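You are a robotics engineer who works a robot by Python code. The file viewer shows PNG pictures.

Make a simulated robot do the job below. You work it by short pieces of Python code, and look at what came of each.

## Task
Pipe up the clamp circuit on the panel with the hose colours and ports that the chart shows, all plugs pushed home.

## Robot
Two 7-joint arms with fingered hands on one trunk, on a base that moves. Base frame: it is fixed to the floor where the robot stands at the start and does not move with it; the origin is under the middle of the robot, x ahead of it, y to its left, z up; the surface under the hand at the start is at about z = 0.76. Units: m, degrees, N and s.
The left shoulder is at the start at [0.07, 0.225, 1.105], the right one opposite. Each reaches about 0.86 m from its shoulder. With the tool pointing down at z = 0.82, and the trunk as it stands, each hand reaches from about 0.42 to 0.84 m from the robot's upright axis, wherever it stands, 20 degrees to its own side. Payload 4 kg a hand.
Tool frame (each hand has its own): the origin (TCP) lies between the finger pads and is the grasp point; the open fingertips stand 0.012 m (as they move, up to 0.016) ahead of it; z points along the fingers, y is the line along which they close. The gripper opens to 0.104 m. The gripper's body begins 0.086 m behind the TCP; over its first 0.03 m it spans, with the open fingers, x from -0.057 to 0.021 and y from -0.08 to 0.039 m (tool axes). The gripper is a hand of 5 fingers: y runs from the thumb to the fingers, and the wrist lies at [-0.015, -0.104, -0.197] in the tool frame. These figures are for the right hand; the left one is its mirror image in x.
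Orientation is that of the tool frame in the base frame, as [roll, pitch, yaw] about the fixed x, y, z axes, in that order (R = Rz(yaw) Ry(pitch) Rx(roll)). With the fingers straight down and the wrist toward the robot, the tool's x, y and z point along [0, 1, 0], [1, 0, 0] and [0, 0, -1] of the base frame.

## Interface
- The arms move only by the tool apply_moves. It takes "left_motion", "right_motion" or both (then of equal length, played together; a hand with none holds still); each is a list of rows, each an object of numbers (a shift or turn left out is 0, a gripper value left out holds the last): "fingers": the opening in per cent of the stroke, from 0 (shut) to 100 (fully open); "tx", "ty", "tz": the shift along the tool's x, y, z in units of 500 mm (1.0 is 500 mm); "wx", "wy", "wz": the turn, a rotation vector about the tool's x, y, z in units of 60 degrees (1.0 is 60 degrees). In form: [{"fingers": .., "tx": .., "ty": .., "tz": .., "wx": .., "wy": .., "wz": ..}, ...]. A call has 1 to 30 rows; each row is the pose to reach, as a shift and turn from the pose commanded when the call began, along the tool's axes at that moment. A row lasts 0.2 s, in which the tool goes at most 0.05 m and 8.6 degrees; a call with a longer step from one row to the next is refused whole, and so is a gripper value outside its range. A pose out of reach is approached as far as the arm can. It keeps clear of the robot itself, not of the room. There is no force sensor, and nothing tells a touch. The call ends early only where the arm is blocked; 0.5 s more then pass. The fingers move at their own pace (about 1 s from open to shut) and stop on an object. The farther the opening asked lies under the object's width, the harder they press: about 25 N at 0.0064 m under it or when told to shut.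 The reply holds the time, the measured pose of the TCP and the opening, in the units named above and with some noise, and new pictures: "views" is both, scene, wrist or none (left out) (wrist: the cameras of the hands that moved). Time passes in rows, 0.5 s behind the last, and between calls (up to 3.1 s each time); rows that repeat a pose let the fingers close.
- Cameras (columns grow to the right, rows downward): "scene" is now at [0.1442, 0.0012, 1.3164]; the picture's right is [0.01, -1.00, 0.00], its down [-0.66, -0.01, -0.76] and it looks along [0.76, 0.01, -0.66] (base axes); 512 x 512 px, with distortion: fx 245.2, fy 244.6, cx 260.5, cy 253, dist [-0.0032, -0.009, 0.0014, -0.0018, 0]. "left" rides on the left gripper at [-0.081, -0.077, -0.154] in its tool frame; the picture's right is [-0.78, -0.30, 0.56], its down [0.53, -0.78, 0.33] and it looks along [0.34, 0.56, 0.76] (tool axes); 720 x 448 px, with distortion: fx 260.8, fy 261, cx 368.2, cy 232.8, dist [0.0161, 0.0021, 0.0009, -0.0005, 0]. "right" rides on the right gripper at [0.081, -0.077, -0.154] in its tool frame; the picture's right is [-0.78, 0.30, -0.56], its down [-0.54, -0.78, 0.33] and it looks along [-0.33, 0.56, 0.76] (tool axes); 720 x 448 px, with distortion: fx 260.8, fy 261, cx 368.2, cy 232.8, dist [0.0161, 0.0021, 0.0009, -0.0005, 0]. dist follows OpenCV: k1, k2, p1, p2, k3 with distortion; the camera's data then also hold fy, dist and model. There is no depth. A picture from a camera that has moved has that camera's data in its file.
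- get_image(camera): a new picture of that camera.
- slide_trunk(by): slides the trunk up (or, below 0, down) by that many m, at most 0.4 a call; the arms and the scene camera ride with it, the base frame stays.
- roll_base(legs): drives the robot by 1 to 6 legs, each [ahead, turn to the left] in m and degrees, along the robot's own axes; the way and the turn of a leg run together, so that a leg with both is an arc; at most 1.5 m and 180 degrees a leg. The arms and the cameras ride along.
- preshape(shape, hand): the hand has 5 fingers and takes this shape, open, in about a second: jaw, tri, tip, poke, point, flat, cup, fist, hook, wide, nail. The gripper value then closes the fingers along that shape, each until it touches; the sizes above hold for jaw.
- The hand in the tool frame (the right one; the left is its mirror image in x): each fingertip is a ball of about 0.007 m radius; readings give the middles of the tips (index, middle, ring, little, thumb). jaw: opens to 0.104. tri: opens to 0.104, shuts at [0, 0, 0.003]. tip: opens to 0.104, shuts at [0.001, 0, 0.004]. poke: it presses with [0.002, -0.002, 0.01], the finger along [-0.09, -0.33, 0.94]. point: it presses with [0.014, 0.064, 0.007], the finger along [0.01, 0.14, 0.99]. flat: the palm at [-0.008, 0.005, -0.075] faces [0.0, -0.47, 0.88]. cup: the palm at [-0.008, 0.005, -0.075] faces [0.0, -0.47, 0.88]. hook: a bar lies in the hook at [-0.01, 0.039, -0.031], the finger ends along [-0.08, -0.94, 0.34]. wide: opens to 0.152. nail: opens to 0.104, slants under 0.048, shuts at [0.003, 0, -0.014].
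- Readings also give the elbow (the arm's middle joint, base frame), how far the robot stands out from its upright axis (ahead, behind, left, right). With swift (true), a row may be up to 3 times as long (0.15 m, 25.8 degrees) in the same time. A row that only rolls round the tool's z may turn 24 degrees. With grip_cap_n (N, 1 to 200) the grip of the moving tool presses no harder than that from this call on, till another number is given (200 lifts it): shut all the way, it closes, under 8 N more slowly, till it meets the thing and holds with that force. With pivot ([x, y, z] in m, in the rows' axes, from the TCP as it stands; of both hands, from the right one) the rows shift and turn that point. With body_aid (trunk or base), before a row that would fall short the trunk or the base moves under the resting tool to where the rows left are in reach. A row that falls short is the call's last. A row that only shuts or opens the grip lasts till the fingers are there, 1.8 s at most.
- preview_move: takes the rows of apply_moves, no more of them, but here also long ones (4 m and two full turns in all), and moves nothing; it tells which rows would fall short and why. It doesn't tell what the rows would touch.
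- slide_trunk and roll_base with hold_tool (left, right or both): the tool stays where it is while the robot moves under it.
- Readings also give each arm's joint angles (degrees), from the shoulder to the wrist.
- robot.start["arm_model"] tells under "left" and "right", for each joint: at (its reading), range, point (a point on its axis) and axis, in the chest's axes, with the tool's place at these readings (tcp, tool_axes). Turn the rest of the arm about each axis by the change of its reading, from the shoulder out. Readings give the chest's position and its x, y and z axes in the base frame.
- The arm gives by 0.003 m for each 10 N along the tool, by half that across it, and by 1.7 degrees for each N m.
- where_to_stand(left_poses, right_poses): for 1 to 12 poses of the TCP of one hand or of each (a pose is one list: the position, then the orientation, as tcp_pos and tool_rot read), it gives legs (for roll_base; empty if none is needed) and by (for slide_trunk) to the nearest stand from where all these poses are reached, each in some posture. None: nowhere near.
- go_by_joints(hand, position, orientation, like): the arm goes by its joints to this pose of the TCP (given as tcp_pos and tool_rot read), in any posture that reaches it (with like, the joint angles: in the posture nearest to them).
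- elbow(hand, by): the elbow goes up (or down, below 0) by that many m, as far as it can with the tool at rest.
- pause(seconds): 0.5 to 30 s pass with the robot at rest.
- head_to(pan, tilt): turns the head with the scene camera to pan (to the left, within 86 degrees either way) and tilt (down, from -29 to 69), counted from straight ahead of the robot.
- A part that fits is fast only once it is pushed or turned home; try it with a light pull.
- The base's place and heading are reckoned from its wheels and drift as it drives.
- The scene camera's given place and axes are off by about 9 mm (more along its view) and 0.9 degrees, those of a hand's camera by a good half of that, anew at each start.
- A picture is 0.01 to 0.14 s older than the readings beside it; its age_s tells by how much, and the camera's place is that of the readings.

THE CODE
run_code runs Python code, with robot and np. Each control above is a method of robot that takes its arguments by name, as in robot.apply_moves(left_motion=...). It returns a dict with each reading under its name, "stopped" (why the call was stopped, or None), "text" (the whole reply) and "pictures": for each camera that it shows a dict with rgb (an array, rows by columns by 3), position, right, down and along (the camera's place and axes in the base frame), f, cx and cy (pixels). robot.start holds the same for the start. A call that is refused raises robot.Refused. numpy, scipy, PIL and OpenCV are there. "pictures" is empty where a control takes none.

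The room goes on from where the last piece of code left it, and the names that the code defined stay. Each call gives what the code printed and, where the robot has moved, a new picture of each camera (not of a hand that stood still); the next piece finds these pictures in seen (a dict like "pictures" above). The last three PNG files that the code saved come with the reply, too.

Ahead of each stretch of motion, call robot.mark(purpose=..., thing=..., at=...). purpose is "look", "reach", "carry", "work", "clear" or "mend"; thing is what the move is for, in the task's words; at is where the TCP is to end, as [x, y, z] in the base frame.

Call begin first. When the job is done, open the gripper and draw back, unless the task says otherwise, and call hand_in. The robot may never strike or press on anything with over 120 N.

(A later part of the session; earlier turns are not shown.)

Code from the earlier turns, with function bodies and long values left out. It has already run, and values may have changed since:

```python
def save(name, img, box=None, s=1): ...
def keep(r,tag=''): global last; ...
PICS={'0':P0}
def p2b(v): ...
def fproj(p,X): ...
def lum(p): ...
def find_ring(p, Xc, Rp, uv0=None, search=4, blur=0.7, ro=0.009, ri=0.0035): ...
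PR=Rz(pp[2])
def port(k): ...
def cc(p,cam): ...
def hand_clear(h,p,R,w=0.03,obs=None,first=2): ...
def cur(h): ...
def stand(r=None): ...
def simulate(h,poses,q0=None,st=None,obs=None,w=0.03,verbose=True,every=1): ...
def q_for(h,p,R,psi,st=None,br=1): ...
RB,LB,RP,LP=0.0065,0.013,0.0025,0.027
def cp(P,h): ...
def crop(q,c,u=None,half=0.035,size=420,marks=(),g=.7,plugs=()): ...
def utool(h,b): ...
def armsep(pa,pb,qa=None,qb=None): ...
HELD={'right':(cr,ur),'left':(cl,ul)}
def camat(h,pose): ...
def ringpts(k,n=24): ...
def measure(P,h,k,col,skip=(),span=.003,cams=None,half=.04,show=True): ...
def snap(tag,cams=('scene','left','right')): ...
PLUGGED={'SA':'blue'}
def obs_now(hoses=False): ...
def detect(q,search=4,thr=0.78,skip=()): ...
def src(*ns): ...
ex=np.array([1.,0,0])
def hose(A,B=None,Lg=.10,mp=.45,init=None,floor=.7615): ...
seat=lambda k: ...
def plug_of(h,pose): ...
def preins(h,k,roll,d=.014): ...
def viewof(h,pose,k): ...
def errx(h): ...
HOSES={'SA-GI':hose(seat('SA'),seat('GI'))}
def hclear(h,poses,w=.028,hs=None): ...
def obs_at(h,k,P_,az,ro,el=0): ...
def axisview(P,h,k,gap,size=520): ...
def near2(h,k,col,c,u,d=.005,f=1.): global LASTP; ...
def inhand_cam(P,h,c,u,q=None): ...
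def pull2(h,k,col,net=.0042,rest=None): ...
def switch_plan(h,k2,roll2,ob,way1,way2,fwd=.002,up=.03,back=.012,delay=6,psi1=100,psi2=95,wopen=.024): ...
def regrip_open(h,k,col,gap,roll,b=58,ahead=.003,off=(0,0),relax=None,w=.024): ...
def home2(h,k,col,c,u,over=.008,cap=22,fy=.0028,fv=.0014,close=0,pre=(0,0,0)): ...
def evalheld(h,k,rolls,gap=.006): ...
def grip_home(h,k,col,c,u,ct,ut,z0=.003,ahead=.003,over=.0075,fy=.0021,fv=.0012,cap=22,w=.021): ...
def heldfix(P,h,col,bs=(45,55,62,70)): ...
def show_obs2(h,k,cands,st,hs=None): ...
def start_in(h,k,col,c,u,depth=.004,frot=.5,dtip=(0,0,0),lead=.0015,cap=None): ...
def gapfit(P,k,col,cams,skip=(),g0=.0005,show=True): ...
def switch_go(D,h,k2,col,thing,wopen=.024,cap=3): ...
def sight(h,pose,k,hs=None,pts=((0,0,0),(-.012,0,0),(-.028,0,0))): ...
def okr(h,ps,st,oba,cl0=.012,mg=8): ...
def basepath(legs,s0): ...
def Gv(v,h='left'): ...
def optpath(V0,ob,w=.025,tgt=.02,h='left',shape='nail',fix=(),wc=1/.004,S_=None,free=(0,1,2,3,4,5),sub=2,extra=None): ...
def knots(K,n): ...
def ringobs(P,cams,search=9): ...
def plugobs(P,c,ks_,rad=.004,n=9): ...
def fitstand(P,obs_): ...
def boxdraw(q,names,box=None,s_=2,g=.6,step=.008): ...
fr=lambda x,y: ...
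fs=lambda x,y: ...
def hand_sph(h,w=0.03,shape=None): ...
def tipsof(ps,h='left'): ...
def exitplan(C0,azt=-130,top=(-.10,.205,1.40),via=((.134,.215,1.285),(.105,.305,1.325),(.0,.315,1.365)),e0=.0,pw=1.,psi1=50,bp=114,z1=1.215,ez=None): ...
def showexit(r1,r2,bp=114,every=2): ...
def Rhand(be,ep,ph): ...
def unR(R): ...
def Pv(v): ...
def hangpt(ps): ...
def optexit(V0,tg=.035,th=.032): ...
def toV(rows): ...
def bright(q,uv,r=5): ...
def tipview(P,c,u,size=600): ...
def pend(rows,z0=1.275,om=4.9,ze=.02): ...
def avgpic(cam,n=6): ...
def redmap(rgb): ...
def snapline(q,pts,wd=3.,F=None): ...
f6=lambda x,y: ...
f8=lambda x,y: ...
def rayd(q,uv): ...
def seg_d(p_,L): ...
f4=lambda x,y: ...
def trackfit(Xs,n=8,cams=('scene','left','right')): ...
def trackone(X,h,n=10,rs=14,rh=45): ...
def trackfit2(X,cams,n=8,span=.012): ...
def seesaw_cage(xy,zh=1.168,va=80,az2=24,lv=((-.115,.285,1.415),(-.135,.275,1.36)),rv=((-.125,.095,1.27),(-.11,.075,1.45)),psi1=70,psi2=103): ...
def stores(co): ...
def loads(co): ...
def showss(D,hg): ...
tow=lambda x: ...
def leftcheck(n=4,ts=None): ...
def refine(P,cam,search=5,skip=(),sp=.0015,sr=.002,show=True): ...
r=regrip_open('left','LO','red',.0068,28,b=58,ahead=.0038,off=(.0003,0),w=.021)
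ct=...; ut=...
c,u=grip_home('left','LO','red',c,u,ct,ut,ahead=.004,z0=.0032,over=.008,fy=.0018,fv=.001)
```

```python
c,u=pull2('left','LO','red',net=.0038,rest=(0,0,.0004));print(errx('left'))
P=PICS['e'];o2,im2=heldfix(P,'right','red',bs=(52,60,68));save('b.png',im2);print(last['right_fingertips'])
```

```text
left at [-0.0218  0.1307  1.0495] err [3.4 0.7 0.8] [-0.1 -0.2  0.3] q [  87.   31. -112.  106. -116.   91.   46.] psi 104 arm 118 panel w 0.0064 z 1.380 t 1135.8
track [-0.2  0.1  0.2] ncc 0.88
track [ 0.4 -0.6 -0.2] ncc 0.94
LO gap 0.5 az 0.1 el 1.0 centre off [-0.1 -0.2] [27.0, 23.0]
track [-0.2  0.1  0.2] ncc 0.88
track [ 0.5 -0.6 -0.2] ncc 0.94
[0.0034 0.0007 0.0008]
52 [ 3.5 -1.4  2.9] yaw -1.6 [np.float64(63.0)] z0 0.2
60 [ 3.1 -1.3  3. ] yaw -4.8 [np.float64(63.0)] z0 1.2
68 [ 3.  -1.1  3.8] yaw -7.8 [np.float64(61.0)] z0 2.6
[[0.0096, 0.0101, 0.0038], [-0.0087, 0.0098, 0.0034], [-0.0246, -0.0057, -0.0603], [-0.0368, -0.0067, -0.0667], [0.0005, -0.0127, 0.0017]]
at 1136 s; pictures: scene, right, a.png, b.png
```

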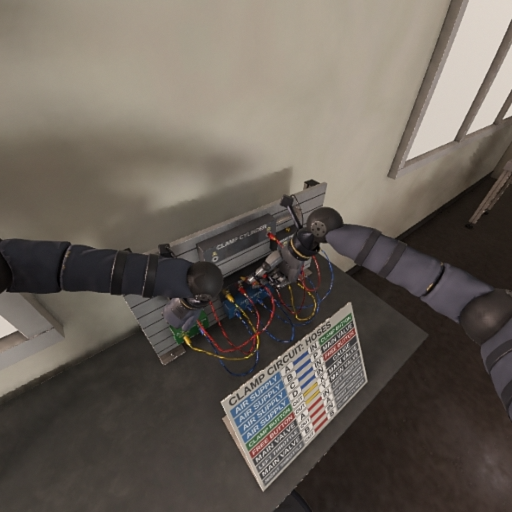

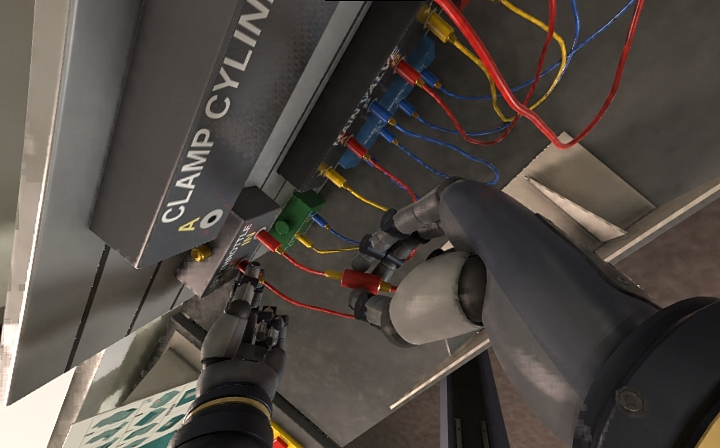

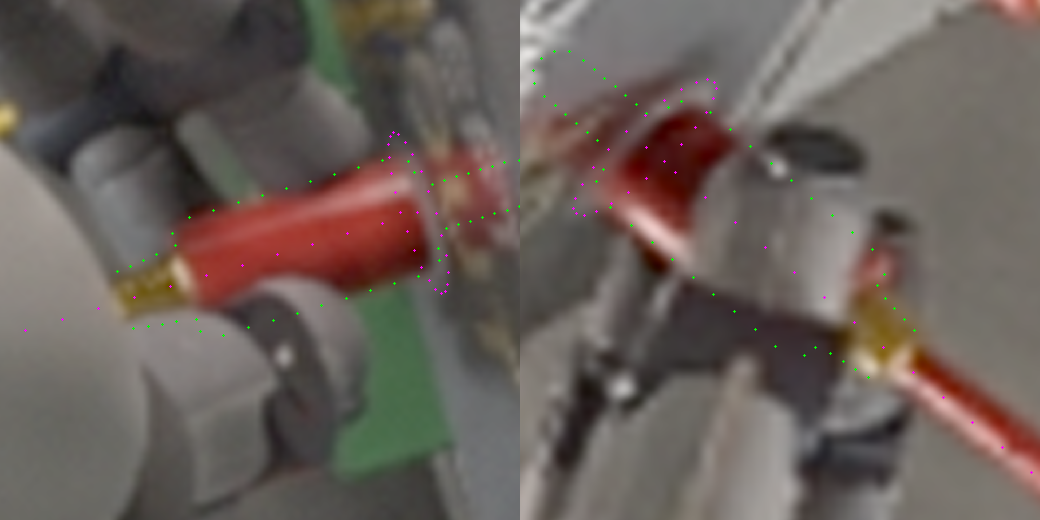

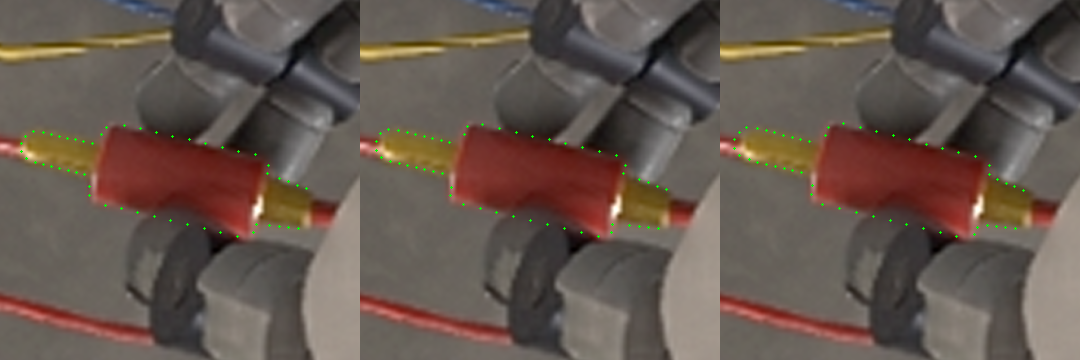

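```python
PLUGGED['LO']='red'
u_=utool('right',58);u_[1]=-.07;HELD['right']=(np.array([.0032,-.0013,.003]),u_/np.linalg.norm(u_))
evalheld('right','CA',(15,25,35),gap=0.)
Hr=hose(seat('LO'),(port('CA')-[.04,0,0],ex));hs=list(HOSES.values())+[Hr];pr_c=preins('right','CA',25)
for P_,az,ro,el in(([-.115,.165,.01],29,52,0),([-.115,.15,.02],29,55,0),([-.115,.15,.0],30,58,0),([-.12,.16,.03],27,58,0),([-.115,.14,.03],30,60,4)):
    show_obs2('left','CA',[(P_,az,ro,el)],stand(),hs);ob=obs_at('left','CA',P_,az,ro,el);print(sight('left',ob,'CA',hs),'sep %.3f'%armsep(ob,pr_c,q_for('left',*ob,90),q_for('right',*pr_c,85)),q_for('left',*ob,90).round())
```

```text
right CA 15 [[(0, 2, 'cyl'), (2, 7, 'cyl')], [(0, 3, 'cyl'), (1, 7, 'cyl')]] hose [91, 93] 60..148(e89) 60..140(e81)
right CA 25 [[(0, 2, 'cyl'), (2, 7, 'cyl')], [(0, 3, 'cyl'), (1, 7, 'cyl')]] hose [92, 91] 48..144(e89) 48..144(e81)
right CA 35 [[(0, 2, 'cyl'), (2, 7, 'cyl')], [(0, 3, 'cyl'), (1, 7, 'cyl')]] hose [89, 89] 36..144(e89) 36..144(e81)
left CA [-0.115, 0.165, 0.01] 29 52 0 d 0.32 elev 34 graze 17 [552. 312.] hand 105 lt hose 108 56..112(e148)
[64, 52, 36] sep 0.126 [  77.   64.  -93.  148. -136.   82.   34.]
left CA [-0.115, 0.15, 0.02] 29 55 0 d 0.32 elev 36 graze 17 [534. 295.] hand 104 lt hose 108 52..112(e147)
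[64, 52, 36] sep 0.108 [  79.   63.  -93.  147. -134.   79.   35.]
left CA [-0.115, 0.15, 0.0] 30 58 0 d 0.31 elev 31 graze 16 [550. 300.] hand 98 pLO hose 91 36..112(e146)
[65, 52, 36] sep 0.117 [  72.   66.  -92.  146. -140.   73.   33.]
left CA [-0.12, 0.16, 0.03] 27 58 0 d 0.34 elev 35 graze 17 [526. 294.] hand 115 lt hose 122 52..112(e150)
[64, 52, 36] sep 0.114 [  79.   66.  -92.  150. -134.   78.   38.]
left CA [-0.115, 0.14, 0.03] 30 60 4 d 0.32 elev 35 graze 17 [510. 271.] hand 105 lt hose 111 40..112(e148)
[64, 52, 36] sep 0.096 [  76.   65.  -92.  148. -141.   74.   36.]
at 1136 s; pictures: none, as the robot has not moved
```

```python
oba=obs_now();st=stand();qr0=q_for('right',*pr_c,85);out=[];pl0=cur('left');K_=port('CA')
S_l=hand_sph('left',.024)
for x_ in(-.07,-.085,-.10,-.115):
  for y_ in(.10,.12,.14,.16):
    for z_ in(-.04,-.02,0,.02):
      for az in(0,10,20,30):
        for ro in(25,35,45,55):
          for el in(0,-12):
            ps=obs_at('left','CA',[x_,y_,z_],az,ro,el);d,e,g_,uv=viewof('left',ps,'CA')
            if g_<14 or d>.32 or not(420<uv[0]<640 and 80<uv[1]<380): continue
            r_=okr('left',ps,st,oba,cl0=.02,mg=12)
            if r_ is None or r_[2]>133 or not(r_[0]<=90 and r_[1]>=104): continue
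            hc=hand_clear('left',*ps,.024,oba,first=0)[0];hh=hclear('left',[ps],.024,hs=hs)[0]
            if hc<.03 or hh<25: continue
            sp=armsep(ps,pr_c,q_for('left',*ps,97),qr0)
            if sp<.055: continue
            out.append((min(g_,20)-(d-.25)*60-abs(e-38)*.12-(r_[2]-120)*.1+min(sp,.08)*50,[x_,y_,z_],az,ro,el,round(d,2),round(e),round(g_),uv.round(),r_,int(hc*1e3),hh,int(sp*1e3)))
out.sort(key=lambda a:-a[0]);print(len(out))
for o in out[:12]: print(o)
cr=camat('right',pr_c)['position']-K_;print(cr,np.degrees(np.arctan2(cr[2],cr[1])))
```

```text
144
(np.float64(23.84474814960128), [-0.07, 0.1, -0.04], 30, 35, 0, np.float64(0.22), 44, 20, array([561., 329.]), (76, 119, 127), 32, 28, 65)
(np.float64(23.767627494338516), [-0.085, 0.1, -0.04], 30, 35, 0, np.float64(0.22), 44, 24, array([575., 313.]), (76, 124, 128), 41, 32, 73)
(np.float64(23.555614625829183), [-0.115, 0.1, -0.04], 30, 45, -12, np.float64(0.22), 41, 20, array([632., 310.]), (68, 119, 129), 66, 43, 68)
(np.float64(23.53484790027297), [-0.1, 0.1, -0.04], 30, 45, 0, np.float64(0.24), 37, 22, array([579., 303.]), (59, 119, 132), 51, 36, 80)
(np.float64(23.500060943970027), [-0.085, 0.1, -0.04], 20, 45, 0, np.float64(0.23), 38, 22, array([553., 347.]), (68, 119, 129), 41, 31, 70)
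(np.float64(23.361058805766678), [-0.085, 0.1, -0.04], 10, 45, 0, np.float64(0.24), 38, 25, array([538., 375.]), (80, 124, 127), 42, 32, 66)
(np.float64(23.34064805918048), [-0.1, 0.1, -0.04], 20, 45, 0, np.float64(0.24), 38, 25, array([569., 335.]), (72, 124, 131), 53, 37, 78)
(np.float64(23.32445484644796), [-0.085, 0.12, -0.04], 30, 35, 0, np.float64(0.24), 40, 23, array([593., 334.]), (76, 119, 132), 44, 39, 88)
(np.float64(23.281381155753262), [-0.115, 0.1, -0.04], 20, 45, -12, np.float64(0.23), 41, 22, array([618., 350.]), (72, 124, 128), 68, 44, 59)
(np.float64(23.281172150602867), [-0.085, 0.12, -0.04], 20, 35, 0, np.float64(0.24), 41, 25, array([584., 372.]), (88, 124, 129), 46, 39, 75)
(np.float64(23.269232553690053), [-0.115, 0.12, -0.04], 20, 45, -12, np.float64(0.24), 37, 20, array([630., 376.]), (72, 119, 131), 70, 50, 78)
(np.float64(23.183810593918246), [-0.1, 0.1, -0.04], 10, 45, 0, np.float64(0.24), 38, 28, array([555., 365.]), (84, 124, 128), 55, 37, 72)
[-0.0527 -0.0045  0.1853] 91.40508002457204
at 1136 s; pictures: none, as the robot has not moved
```

```python
cand=([-.095,.11,-.03],28,46,0);show_obs2('left','CA',[cand],stand(),hs);ob=obs_at('left','CA',*cand);print(sight('left',ob,'CA',hs),okr('left',ob,st,oba))
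D=switch_plan('left','CA',25,ob,[],[],fwd=float(errx('left')[0]*.6),up=.03,back=.012,delay=5,wopen=.022)
o=simulate('left',D['left'],every=3,w=.022);o=simulate('right',D['right'],every=4,w=.013)
init=None
for i in range(0,len(D['left']),2):
    init=hose(seat('LO'),plug_of('right',D['right'][i]),init=init);print(i,hclear('left',[D['left'][i]],.022,hs=[init[1:]]),hclear('right',[D['right'][i]],.013,hs=[init[:-2]]),init[:,0].min().round(3),init[:,2].min().round(3),end=' | ')
```

```text
left CA [-0.095, 0.11, -0.03] 28 46 0 d 0.25 elev 37 graze 20 [563. 317.] hand 54 pLO hose 45 56..120(e135)
[65, 52, 36] (52, 124, 134)
left n 14 min mg 23 arm 119 hand 9 minq6 77 end q [  94.   45. -117.  135. -135.   77.   45.]
right n 14 min mg 23 arm 194 hand 36 minq6 69 end q [  73.    7.  -79.   89. -135.   92.  -31.]
sep 79
hose [30, 30, 30, 33, 42, 52, 57, 63, 68, 72, 73, 72, 71, 70] [37, 37, 37, 37, 37, 40, 46, 55, 65, 77, 88, 95, 93, 92]
room [2, 2, 2, 2, 8, 14, 19, 25, 32, 40, 47, 54, 58, 59] [74, 74, 74, 74, 74, 74, 75, 75, 67, 59, 51, 43, 38, 35]
0 [-0.02   0.131  1.05 ] q [  87.   31. -113.  106. -116.   91.   46.] psi 104 mg 24 arm 119 hand 8 lt step 0
3 [-0.021  0.134  1.055] q [  88.   31. -113.  107. -116.   91.   46.] psi 104 mg 24 arm 122 hand 10 lt step 1
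6 [-0.04   0.145  1.086] q [  92.   36. -113.  117. -117.   91.   47.] psi 104 mg 24 arm 146 hand 29 lt step 4
9 [-0.066  0.143  1.102] q [  95.   41. -114.  127. -124.   84.   46.] psi 104 mg 31 arm 157 hand 48 lt step 3
12 [-0.091  0.135  1.108] q [  95.   45. -117.  134. -134.   78.   45.] psi 104 mg 30 arm 158 hand 68 lt step 3
13 [-0.095  0.134  1.108] q [  94.   45. -117.  135. -135.   77.   45.] psi 104 mg 29 arm 158 hand 71 lt step 1
0 [-0.115 -0.015  1.128] q [ 68.  29. -72.  87. -92.  69. -78.] psi 72 mg 46 arm 221 hand 92 cyl step 1
4 [-0.115 -0.015  1.128] q [ 68.  29. -72.  87. -92.  69. -78.] psi 72 mg 46 arm 221 hand 92 cyl step 0
8 [-0.085  0.001  1.132] q [  71.   23.  -74.   93. -113.   75.  -53.] psi 72 mg 40 arm 221 hand 67 cyl step 8
12 [-0.049  0.021  1.138] q [  73.    9.  -78.   90. -133.   90.  -33.] psi 72 mg 25 arm 198 hand 38 cyl step 3
13 [-0.045  0.023  1.138] q [  73.    7.  -79.   89. -135.   92.  -31.] psi 72 mg 23 arm 194 hand 35 cyl step 2
0 [15] [20] -0.212 1.002 | 2 [15] [20] -0.212 1.002 | 4 [24] [20] -0.212 1.002 | 6 [28] [19] -0.21 1.003 | 8 [33] [17] -0.207 1.006 | 10 [41] [16] -0.203 1.009 | 12 [45] [14] -0.199 1.011 |
at 1136 s; pictures: none, as the robot has not moved
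```

```python
r=switch_go(D,'left','CA','red','red plug to clamp cylinder A',wopen=.022,cap=3)
if r: c,u=r;print(last['right_fingertips'])
P=PICS['m1'];save('b.png',np.hstack([crop(cp(P,cn),port('LO')-[.012,0,0],half=.025,size=420,g=.6,marks=[ringpts('LO')],plugs=[seat('LO')]) for cn in('left','right','scene')]))
```

```text
left at [-0.095   0.134   1.1078] err [ 0.2 -0.2 -0.3] [-0.   0.   0.2] q [  90.   47. -113.  134. -137.   79.   43.] psi 101 arm 159 sill w 0.0241 z 1.386 t 1139.1
right at [-0.0454  0.0227  1.1381] err [-0.4  0.4  1.1] [ 0.1 -0.1 -0.1] q [  78.    8.  -85.   89. -129.   87.  -27.] psi 80 arm 198 cyl w 0.0091 z 1.386 t 1139.1
right CA shift [0.1 0.4 0. ] [ 0.01 -0.    0.  ] res 0.01
left no rings
tip-port mm [-14.8   1.2  -3.1] az 0.5 el -5.6 vs held [-0.8  1.2 -3.1] [70.0, 50.0]
in hand [ 2.4 -1.3  3.9] z0 2.0 b 52.7 yaw -2.1 tips(i,m,t) s [ 3.9 -9.5 -1.7] v [ 3.2 -6.4 -0.8] y [ 11.4  11.1 -12.8] hand-cmd [-0.5  0.5  0.5]
[[0.0078, 0.0101, 0.0039], [-0.0087, 0.0098, 0.0034], [-0.0246, -0.0057, -0.0603], [-0.0368, -0.0067, -0.0667], [0.0002, -0.0141, 0.0032]]
at 1139 s; pictures: scene, right, left, a.png, b.png
```

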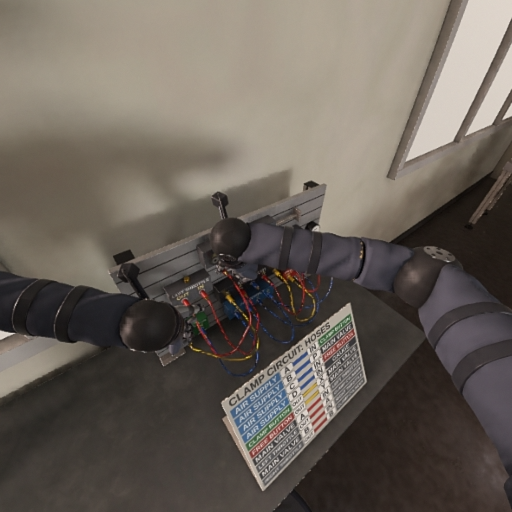

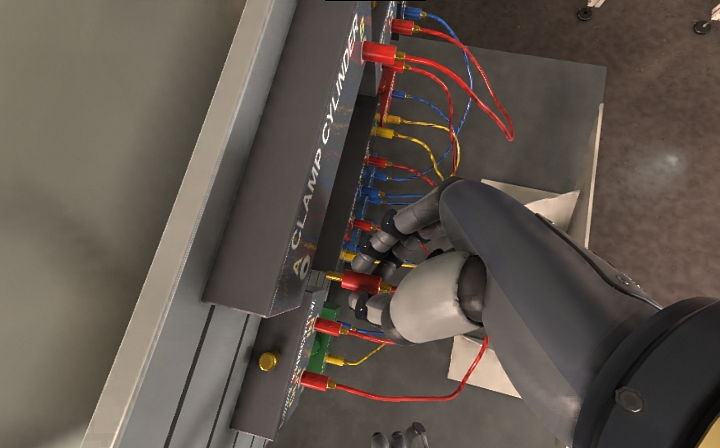

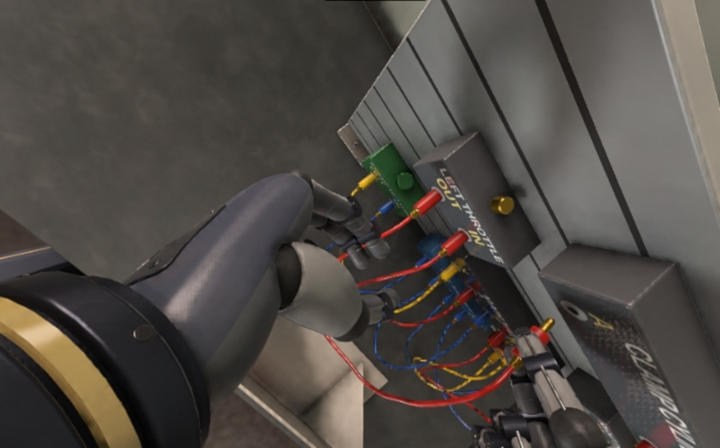

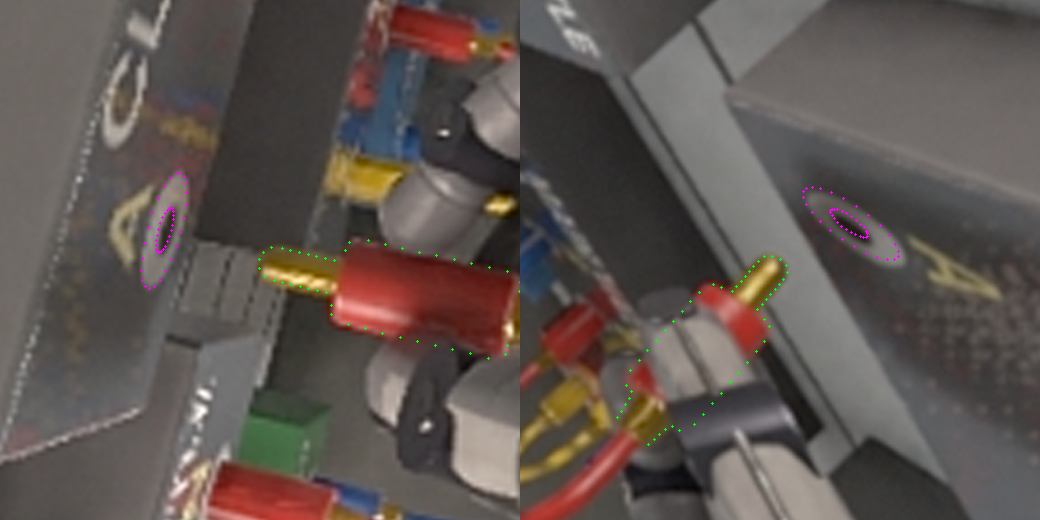

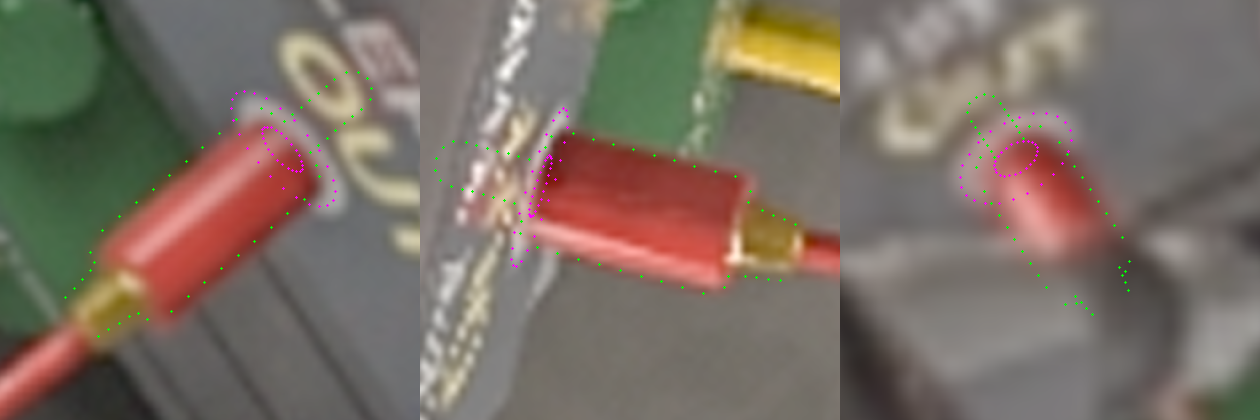

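```python
q=cc(P['left'],'left');print(find_ring(q,p2b(port('CA')),PR,search=5,ro=.0092),fproj(q,p2b(port('CA'))))
THR=.55;ql_=refine(P,'left');save('a.png',np.hstack([crop(x,port('CA'),half=.016,size=520,marks=[ringpts('CA')],g=.6) for x in(cp(P,'left'),ql_)]))
c,u,im,qs_=measure(P,'right','CA','red',half=.03);save('b.png',im);_=inhand_cam(P,'right',c,u,q=qs_[0])
```

```text
(array([573.5103, 310.3269]), 0.6356690526008606) [[571.7103 308.5887]]
left CA shift [ 0.2  0.8 -1. ] [0.03 0.01 0.01] res 0.01
right CA shift [0.1 0.4 0. ] [ 0.01 -0.    0.  ] res 0.01
left CA shift [ 0.2  0.8 -1. ] [0.03 0.01 0.01] res 0.01
tip-port mm [-14.5   1.3  -4.8] az 0.5 el -5.5 vs held [-0.5  1.3 -4.8] [70.0, 50.0]
in hand [ 1.9 -0.7  5.4] z0 3.9 b 52.8 yaw -2.1 tips(i,m,t) s [  3.4 -10.   -2.2] v [ 4.7 -4.8  0.7] y [ 10.8  10.5 -13.4] hand-cmd [-0.5  0.5  0.5]
at 1139 s; pictures: a.png, b.png
```

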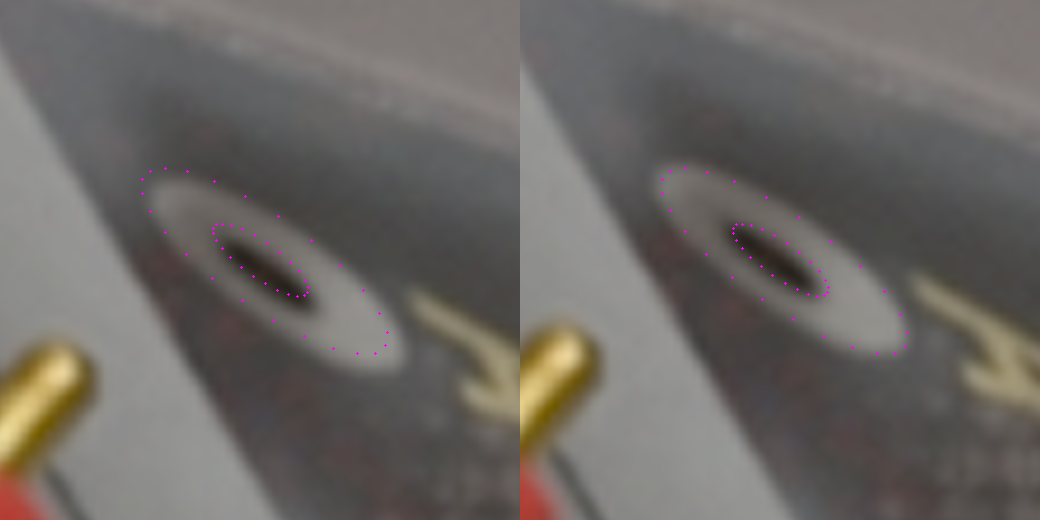

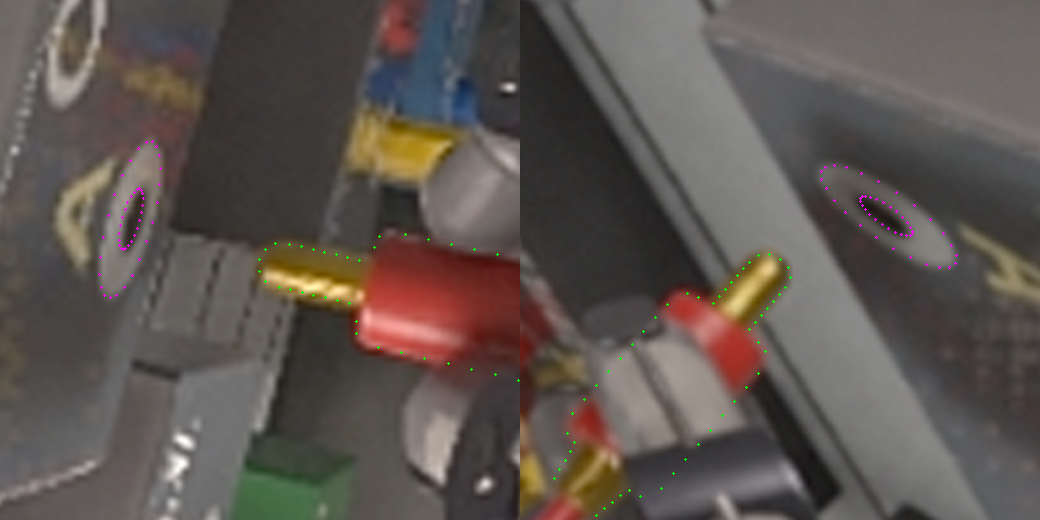

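```python
im_=lum(P['left']);x0_,y0_=573,310;w_=im_[y0_-5:y0_+6,x0_-5:x0_+6].astype(float);th=w_.min()+.35*(np.median(w_)-w_.min());ww=np.maximum(th-w_,0);Y_,X_=np.mgrid[y0_-5:y0_+6,x0_-5:x0_+6];hole=np.array([(X_*ww).sum(),(Y_*ww).sum()])/ww.sum();print(hole)
detect0=detect;FIXP=P['left']['rgb']
def detect(q,search=4,thr=0.78,skip=()):
    d=detect0(q,search,thr,skip)
    if q['rgb'] is FIXP and 'CA' in d: d['CA']=(hole*.7+d['CA'][0]*.3,d['CA'][1])
    return d
c,u,im,qs_=measure(P,'right','CA','red',half=.03);save('b.png',im);_=inhand_cam(P,'right',c,u,q=qs_[0])
r=near2('right','CA','red',c,u,f=.8)
if r: c,u=r;print(((c+LP*u-port('CA'))*1e3).round(1),u.round(3))
```

```text
[572.3295 310.1116]
right CA shift [0.1 0.4 0. ] [ 0.01 -0.    0.  ] res 0.01
left CA shift [ 0.4  0.7 -0.7] [ 0.02 -0.    0.01] res 0.01
tip-port mm [-14.5   1.3  -4.3] az 0.4 el -5.5 vs held [-0.5  1.3 -4.3] [69.0, 49.0]
in hand [ 2.2 -0.9  5. ] z0 3.4 b 52.8 yaw -2.0 tips(i,m,t) s [  3.4 -10.   -2.2] v [ 4.3 -5.3  0.3] y [ 11.   10.7 -13.2] hand-cmd [-0.5  0.5  0.5]
right at [-0.0362  0.0216  1.14  ] err [0.1 1.4 0.8] [-0.  -0.1 -0.2] q [  78.    9.  -86.   90. -133.   84.  -24.] psi 80 arm 197 cyl w 0.0091 z 1.386 t 1140.2
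track [-0.4 -0.9  0.3] ncc 0.95
track [-0.1 -0.1  0.1] ncc 0.95
ball-port mm [-7.4 -0.3  0.1] az 0.1 el -1.2 [65.0, 48.0]
[-4.9 -0.2  0.1] [ 1.     0.001 -0.02 ]
at 1140 s; pictures: scene, right, b.png, a.png
```

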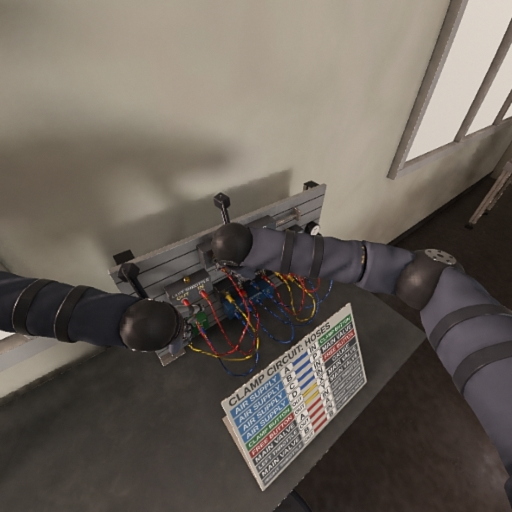

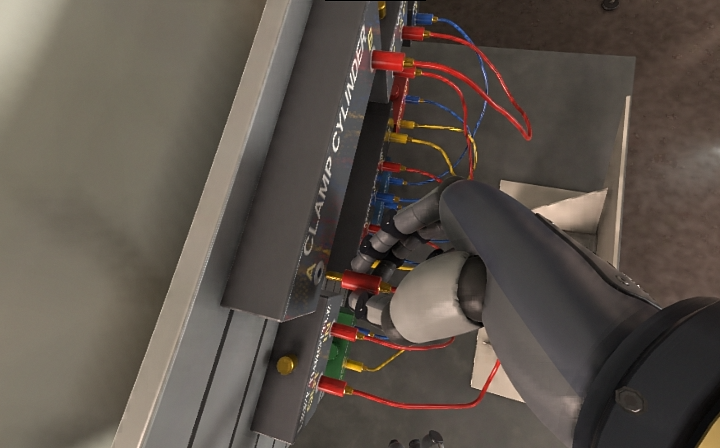

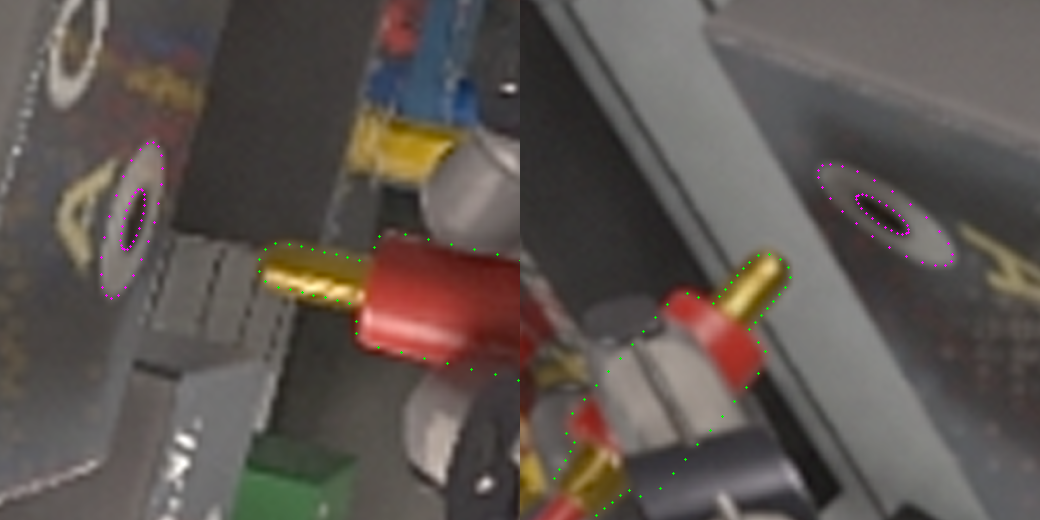

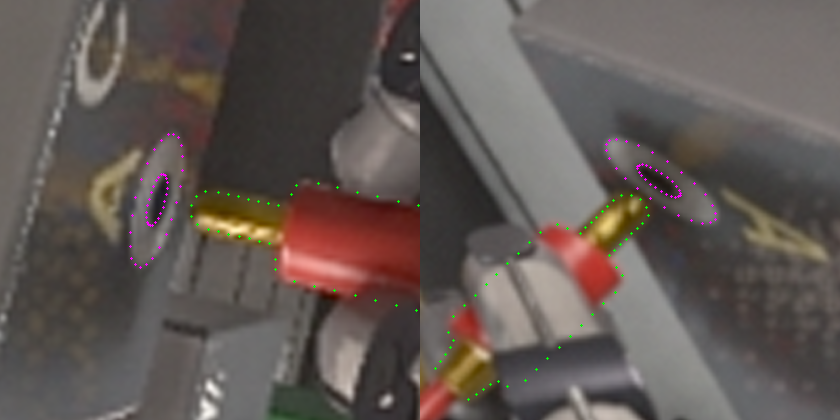

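```python
c,u=start_in('right','CA','red',c,u,depth=.0108,cap=7);print(last['right_fingertips'])
```

```text
right at [-0.0263  0.0221  1.1396] err [-1.5  0.7  1.2] [ 0.   0.1 -0.1] q [  78.    8.  -86.   88. -134.   83.  -25.] psi 80 arm 190 cyl w 0.0078 z 1.385 t 1141.5
right at [-0.0205  0.0233  1.14  ] err [-2.  -0.   0.4] [-0.   0.1 -0.1] q [  78.    7.  -86.   86. -134.   83.  -26.] psi 80 arm 186 cyl w 0.0080 z 1.385 t 1142.5
track [-0.5 -0.8  0.2] ncc 0.89
track [ 0.  -0.1  0.2] ncc 0.91
CA gap 5.9 az -0.4 el 0.1 centre off [0.1 0. ] [41.0, 29.0]
track [-0.5 -0.8  0.2] ncc 0.89
track [ 0.  -0.1  0.2] ncc 0.91
track [-0.5 -0.8  0.2] ncc 0.89
track [ 0.  -0.1  0.2] ncc 0.91
in hand [ 1.  -0.3  4.6] z0 3.8 b 53.5 yaw -2.0 tips(i,m,t) s [ 4.7 -8.6 -3. ] v [ 4.6 -5.6  0.8] y [ 10.4  10.4 -11.6] hand-cmd [-2.  -0.6  0.5]
[[0.0078, 0.0101, 0.0039], [-0.0089, 0.0101, 0.0042], [-0.0251, -0.0049, -0.0643], [-0.0362, -0.0058, -0.0703], [-0.0012, -0.0119, 0.0019]]
at 1143 s; pictures: scene, right, a.png
```

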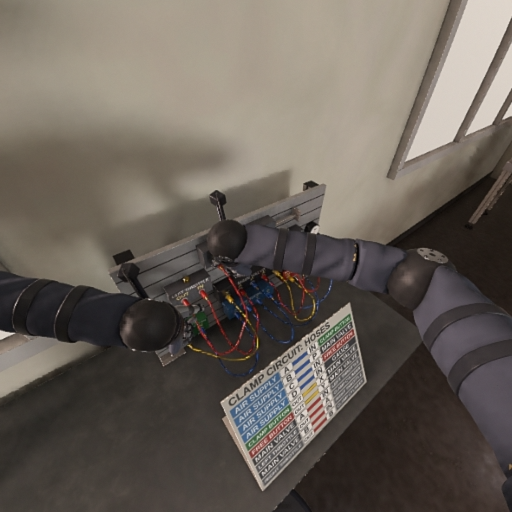

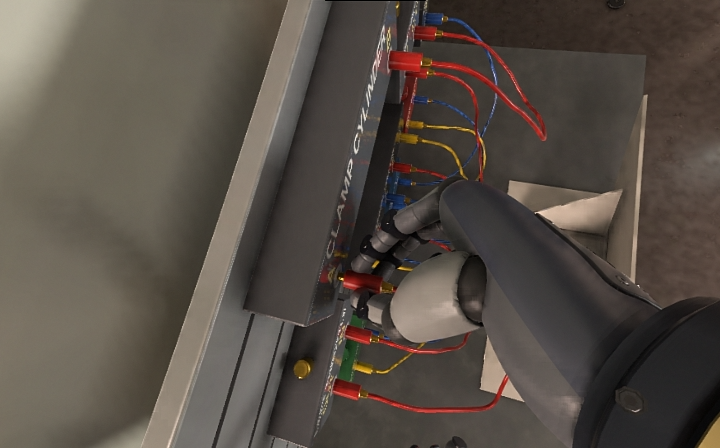

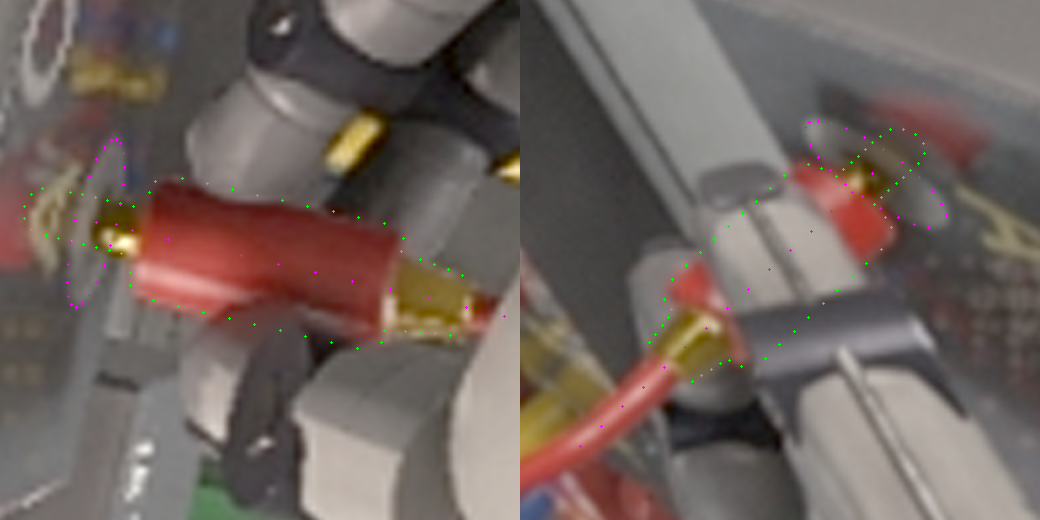

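```python
c,u=home2('right','CA','red',c,u,over=.008,fy=.0018,fv=.001,cap=22,close=1);print(last['right_fingertips'])
```

```text
right at [-0.008   0.0252  1.1399] err [-6.4 -1.7  0.1] [ 0.   0.3 -0.4] q [  78.    5.  -86.   84. -133.   82.  -27.] psi 80 arm 179 cyl w 0.0066 z 1.384 t 1143.9
track [-0.7 -0.9  0.4] ncc 0.85
track [-0.8 -0.9  0.9] ncc 0.86
CA gap 0.6 az 0.1 el -1.2 centre off [0.1 0.5] [25.0, 22.0]
track [-0.7 -0.9  0.4] ncc 0.86
track [-0.8 -0.9  0.9] ncc 0.86
track [-0.7 -0.9  0.4] ncc 0.85
track [-0.8 -0.9  0.9] ncc 0.86
in hand [-0.8 -0.2  2.6] z0 3.2 b 52.2 yaw -2.1 tips(i,m,t) s [ 5.9 -5.7 -1.5] v [ 4.1 -4.7 -0. ] y [  9.6   9.5 -10.7] hand-cmd [-6.5 -2.3  0.7]
[[0.0066, 0.0094, 0.0032], [-0.0079, 0.0093, 0.003], [-0.0253, -0.0042, -0.0655], [-0.0361, -0.0053, -0.0703], [-0.0023, -0.0109, 0.0015]]
at 1144 s; pictures: scene, right, a.png
```

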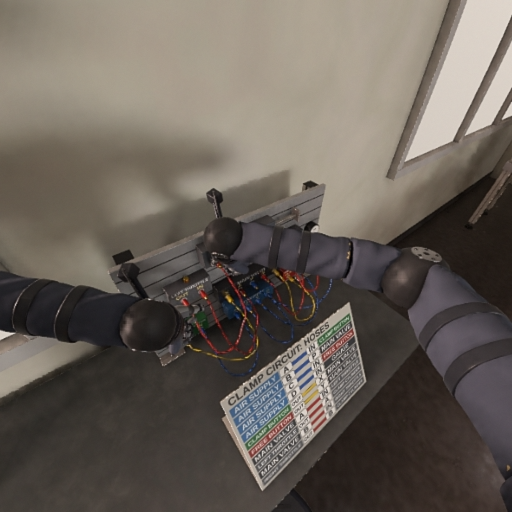

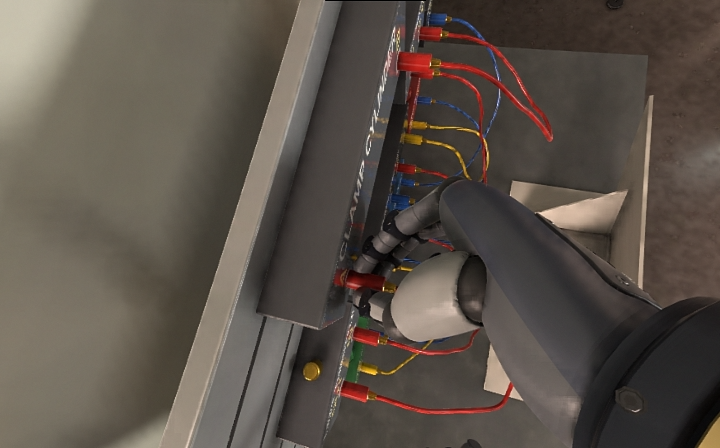

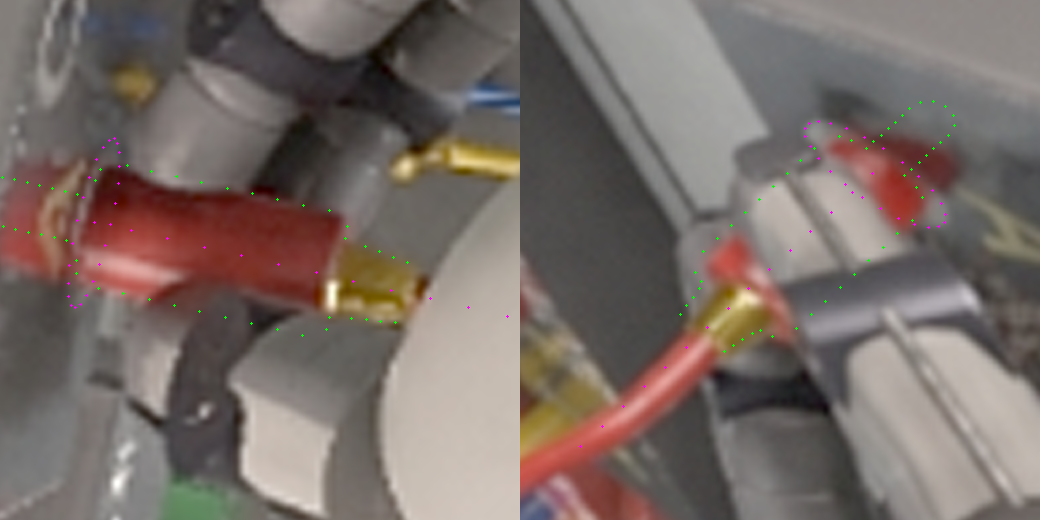

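```python
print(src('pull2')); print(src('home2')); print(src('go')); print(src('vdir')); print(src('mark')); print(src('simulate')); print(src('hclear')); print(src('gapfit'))
print(cur('right'), cur('left'))
```

```text
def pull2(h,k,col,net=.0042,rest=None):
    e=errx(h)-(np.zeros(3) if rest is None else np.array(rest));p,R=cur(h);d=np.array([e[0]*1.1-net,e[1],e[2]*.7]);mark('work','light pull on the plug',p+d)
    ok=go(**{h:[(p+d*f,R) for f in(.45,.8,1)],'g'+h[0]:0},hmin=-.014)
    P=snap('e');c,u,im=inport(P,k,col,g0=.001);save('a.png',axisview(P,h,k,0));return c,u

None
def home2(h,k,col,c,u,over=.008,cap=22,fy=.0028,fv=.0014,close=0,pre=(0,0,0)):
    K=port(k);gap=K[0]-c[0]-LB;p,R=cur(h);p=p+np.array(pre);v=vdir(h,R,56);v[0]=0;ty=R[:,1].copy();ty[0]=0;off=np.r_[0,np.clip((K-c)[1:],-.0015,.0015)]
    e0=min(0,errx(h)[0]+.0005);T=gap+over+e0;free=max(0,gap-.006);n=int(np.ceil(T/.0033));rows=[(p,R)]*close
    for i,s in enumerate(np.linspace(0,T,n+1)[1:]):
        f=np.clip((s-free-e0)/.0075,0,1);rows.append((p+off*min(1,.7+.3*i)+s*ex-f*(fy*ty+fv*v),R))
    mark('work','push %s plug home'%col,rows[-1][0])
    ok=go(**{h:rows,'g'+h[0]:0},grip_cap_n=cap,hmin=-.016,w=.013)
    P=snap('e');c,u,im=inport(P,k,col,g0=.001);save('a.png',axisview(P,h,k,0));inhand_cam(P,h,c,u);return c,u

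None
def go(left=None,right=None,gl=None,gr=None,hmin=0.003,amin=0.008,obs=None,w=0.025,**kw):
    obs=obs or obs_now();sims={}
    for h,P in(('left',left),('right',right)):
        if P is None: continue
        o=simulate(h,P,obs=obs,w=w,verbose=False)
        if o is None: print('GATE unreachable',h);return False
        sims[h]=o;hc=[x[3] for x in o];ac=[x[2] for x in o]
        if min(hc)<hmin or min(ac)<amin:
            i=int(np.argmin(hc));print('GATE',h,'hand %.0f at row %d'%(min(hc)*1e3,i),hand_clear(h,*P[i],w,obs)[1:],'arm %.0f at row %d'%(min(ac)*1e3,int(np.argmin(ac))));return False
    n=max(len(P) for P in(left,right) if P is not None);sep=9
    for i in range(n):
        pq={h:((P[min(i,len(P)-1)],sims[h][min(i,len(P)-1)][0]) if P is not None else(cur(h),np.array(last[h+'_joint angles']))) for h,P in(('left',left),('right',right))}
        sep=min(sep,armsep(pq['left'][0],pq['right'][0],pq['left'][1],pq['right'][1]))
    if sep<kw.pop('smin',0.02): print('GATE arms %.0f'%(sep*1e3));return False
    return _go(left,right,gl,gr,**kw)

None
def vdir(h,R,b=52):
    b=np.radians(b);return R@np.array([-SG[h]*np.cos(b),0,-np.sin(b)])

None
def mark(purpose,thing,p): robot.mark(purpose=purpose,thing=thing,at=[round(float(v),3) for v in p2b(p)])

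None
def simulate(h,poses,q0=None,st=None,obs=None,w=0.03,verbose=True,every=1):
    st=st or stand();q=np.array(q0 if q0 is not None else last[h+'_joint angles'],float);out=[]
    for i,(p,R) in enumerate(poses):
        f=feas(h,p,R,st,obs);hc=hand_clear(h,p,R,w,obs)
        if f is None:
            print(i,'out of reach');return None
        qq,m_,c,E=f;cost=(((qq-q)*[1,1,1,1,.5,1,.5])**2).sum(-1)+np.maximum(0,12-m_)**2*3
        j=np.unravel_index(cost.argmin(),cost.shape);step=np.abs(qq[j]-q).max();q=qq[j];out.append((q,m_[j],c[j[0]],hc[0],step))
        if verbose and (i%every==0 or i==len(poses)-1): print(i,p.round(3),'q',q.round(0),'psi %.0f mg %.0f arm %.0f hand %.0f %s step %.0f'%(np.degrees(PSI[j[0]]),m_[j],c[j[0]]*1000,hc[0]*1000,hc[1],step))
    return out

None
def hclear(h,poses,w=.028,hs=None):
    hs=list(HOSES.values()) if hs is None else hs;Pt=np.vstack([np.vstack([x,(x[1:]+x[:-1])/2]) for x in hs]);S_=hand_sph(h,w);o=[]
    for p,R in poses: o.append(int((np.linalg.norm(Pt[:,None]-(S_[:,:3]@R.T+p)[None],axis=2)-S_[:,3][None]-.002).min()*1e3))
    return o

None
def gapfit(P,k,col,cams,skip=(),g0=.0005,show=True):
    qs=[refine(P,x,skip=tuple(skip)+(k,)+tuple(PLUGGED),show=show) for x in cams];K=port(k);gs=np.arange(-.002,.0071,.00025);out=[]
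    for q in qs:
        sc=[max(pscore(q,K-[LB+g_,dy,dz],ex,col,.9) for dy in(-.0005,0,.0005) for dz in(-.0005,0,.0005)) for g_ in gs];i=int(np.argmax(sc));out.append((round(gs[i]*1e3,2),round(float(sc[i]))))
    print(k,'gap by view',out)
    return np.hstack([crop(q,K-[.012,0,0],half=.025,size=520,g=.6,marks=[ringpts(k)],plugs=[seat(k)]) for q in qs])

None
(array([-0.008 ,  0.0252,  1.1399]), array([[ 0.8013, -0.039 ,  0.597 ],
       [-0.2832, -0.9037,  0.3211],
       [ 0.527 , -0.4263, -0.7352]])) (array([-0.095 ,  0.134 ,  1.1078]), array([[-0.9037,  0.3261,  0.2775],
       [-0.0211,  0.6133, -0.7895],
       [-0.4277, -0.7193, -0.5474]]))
at 1144 s; pictures: none, as the robot has not moved
```

```python
c,u=pull2('right','CA','red',net=.0038,rest=(0,0,.0004))
print('errx',(errx('right')*1e3).round(1))
P=snap('e')
save('b.png',gapfit(P,'CA','red',['right','left']))
```

```text
right at [-0.0188  0.0235  1.1397] err [2.8 0.7 0.6] [-0.1 -0.3 -0.2] q [  78.    6.  -86.   86. -134.   83.  -26.] psi 80 arm 181 cyl w 0.0065 z 1.384 t 1144.9
track [-0.2 -0.8  0.2] ncc 0.83
track [-0.2 -0.4  0.4] ncc 0.85
CA gap 0.7 az -0.7 el -1.4 centre off [0.3 0.4] [26.0, 22.0]
track [-0.2 -0.8  0.2] ncc 0.83
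track [-0.1 -0.4  0.4] ncc 0.85
errx [2.8 0.7 0.6]
right no rings
left no rings
CA gap by view [(np.float64(0.25), 29), (np.float64(0.0), 26)]
at 1145 s; pictures: scene, left, a.png, b.png
```

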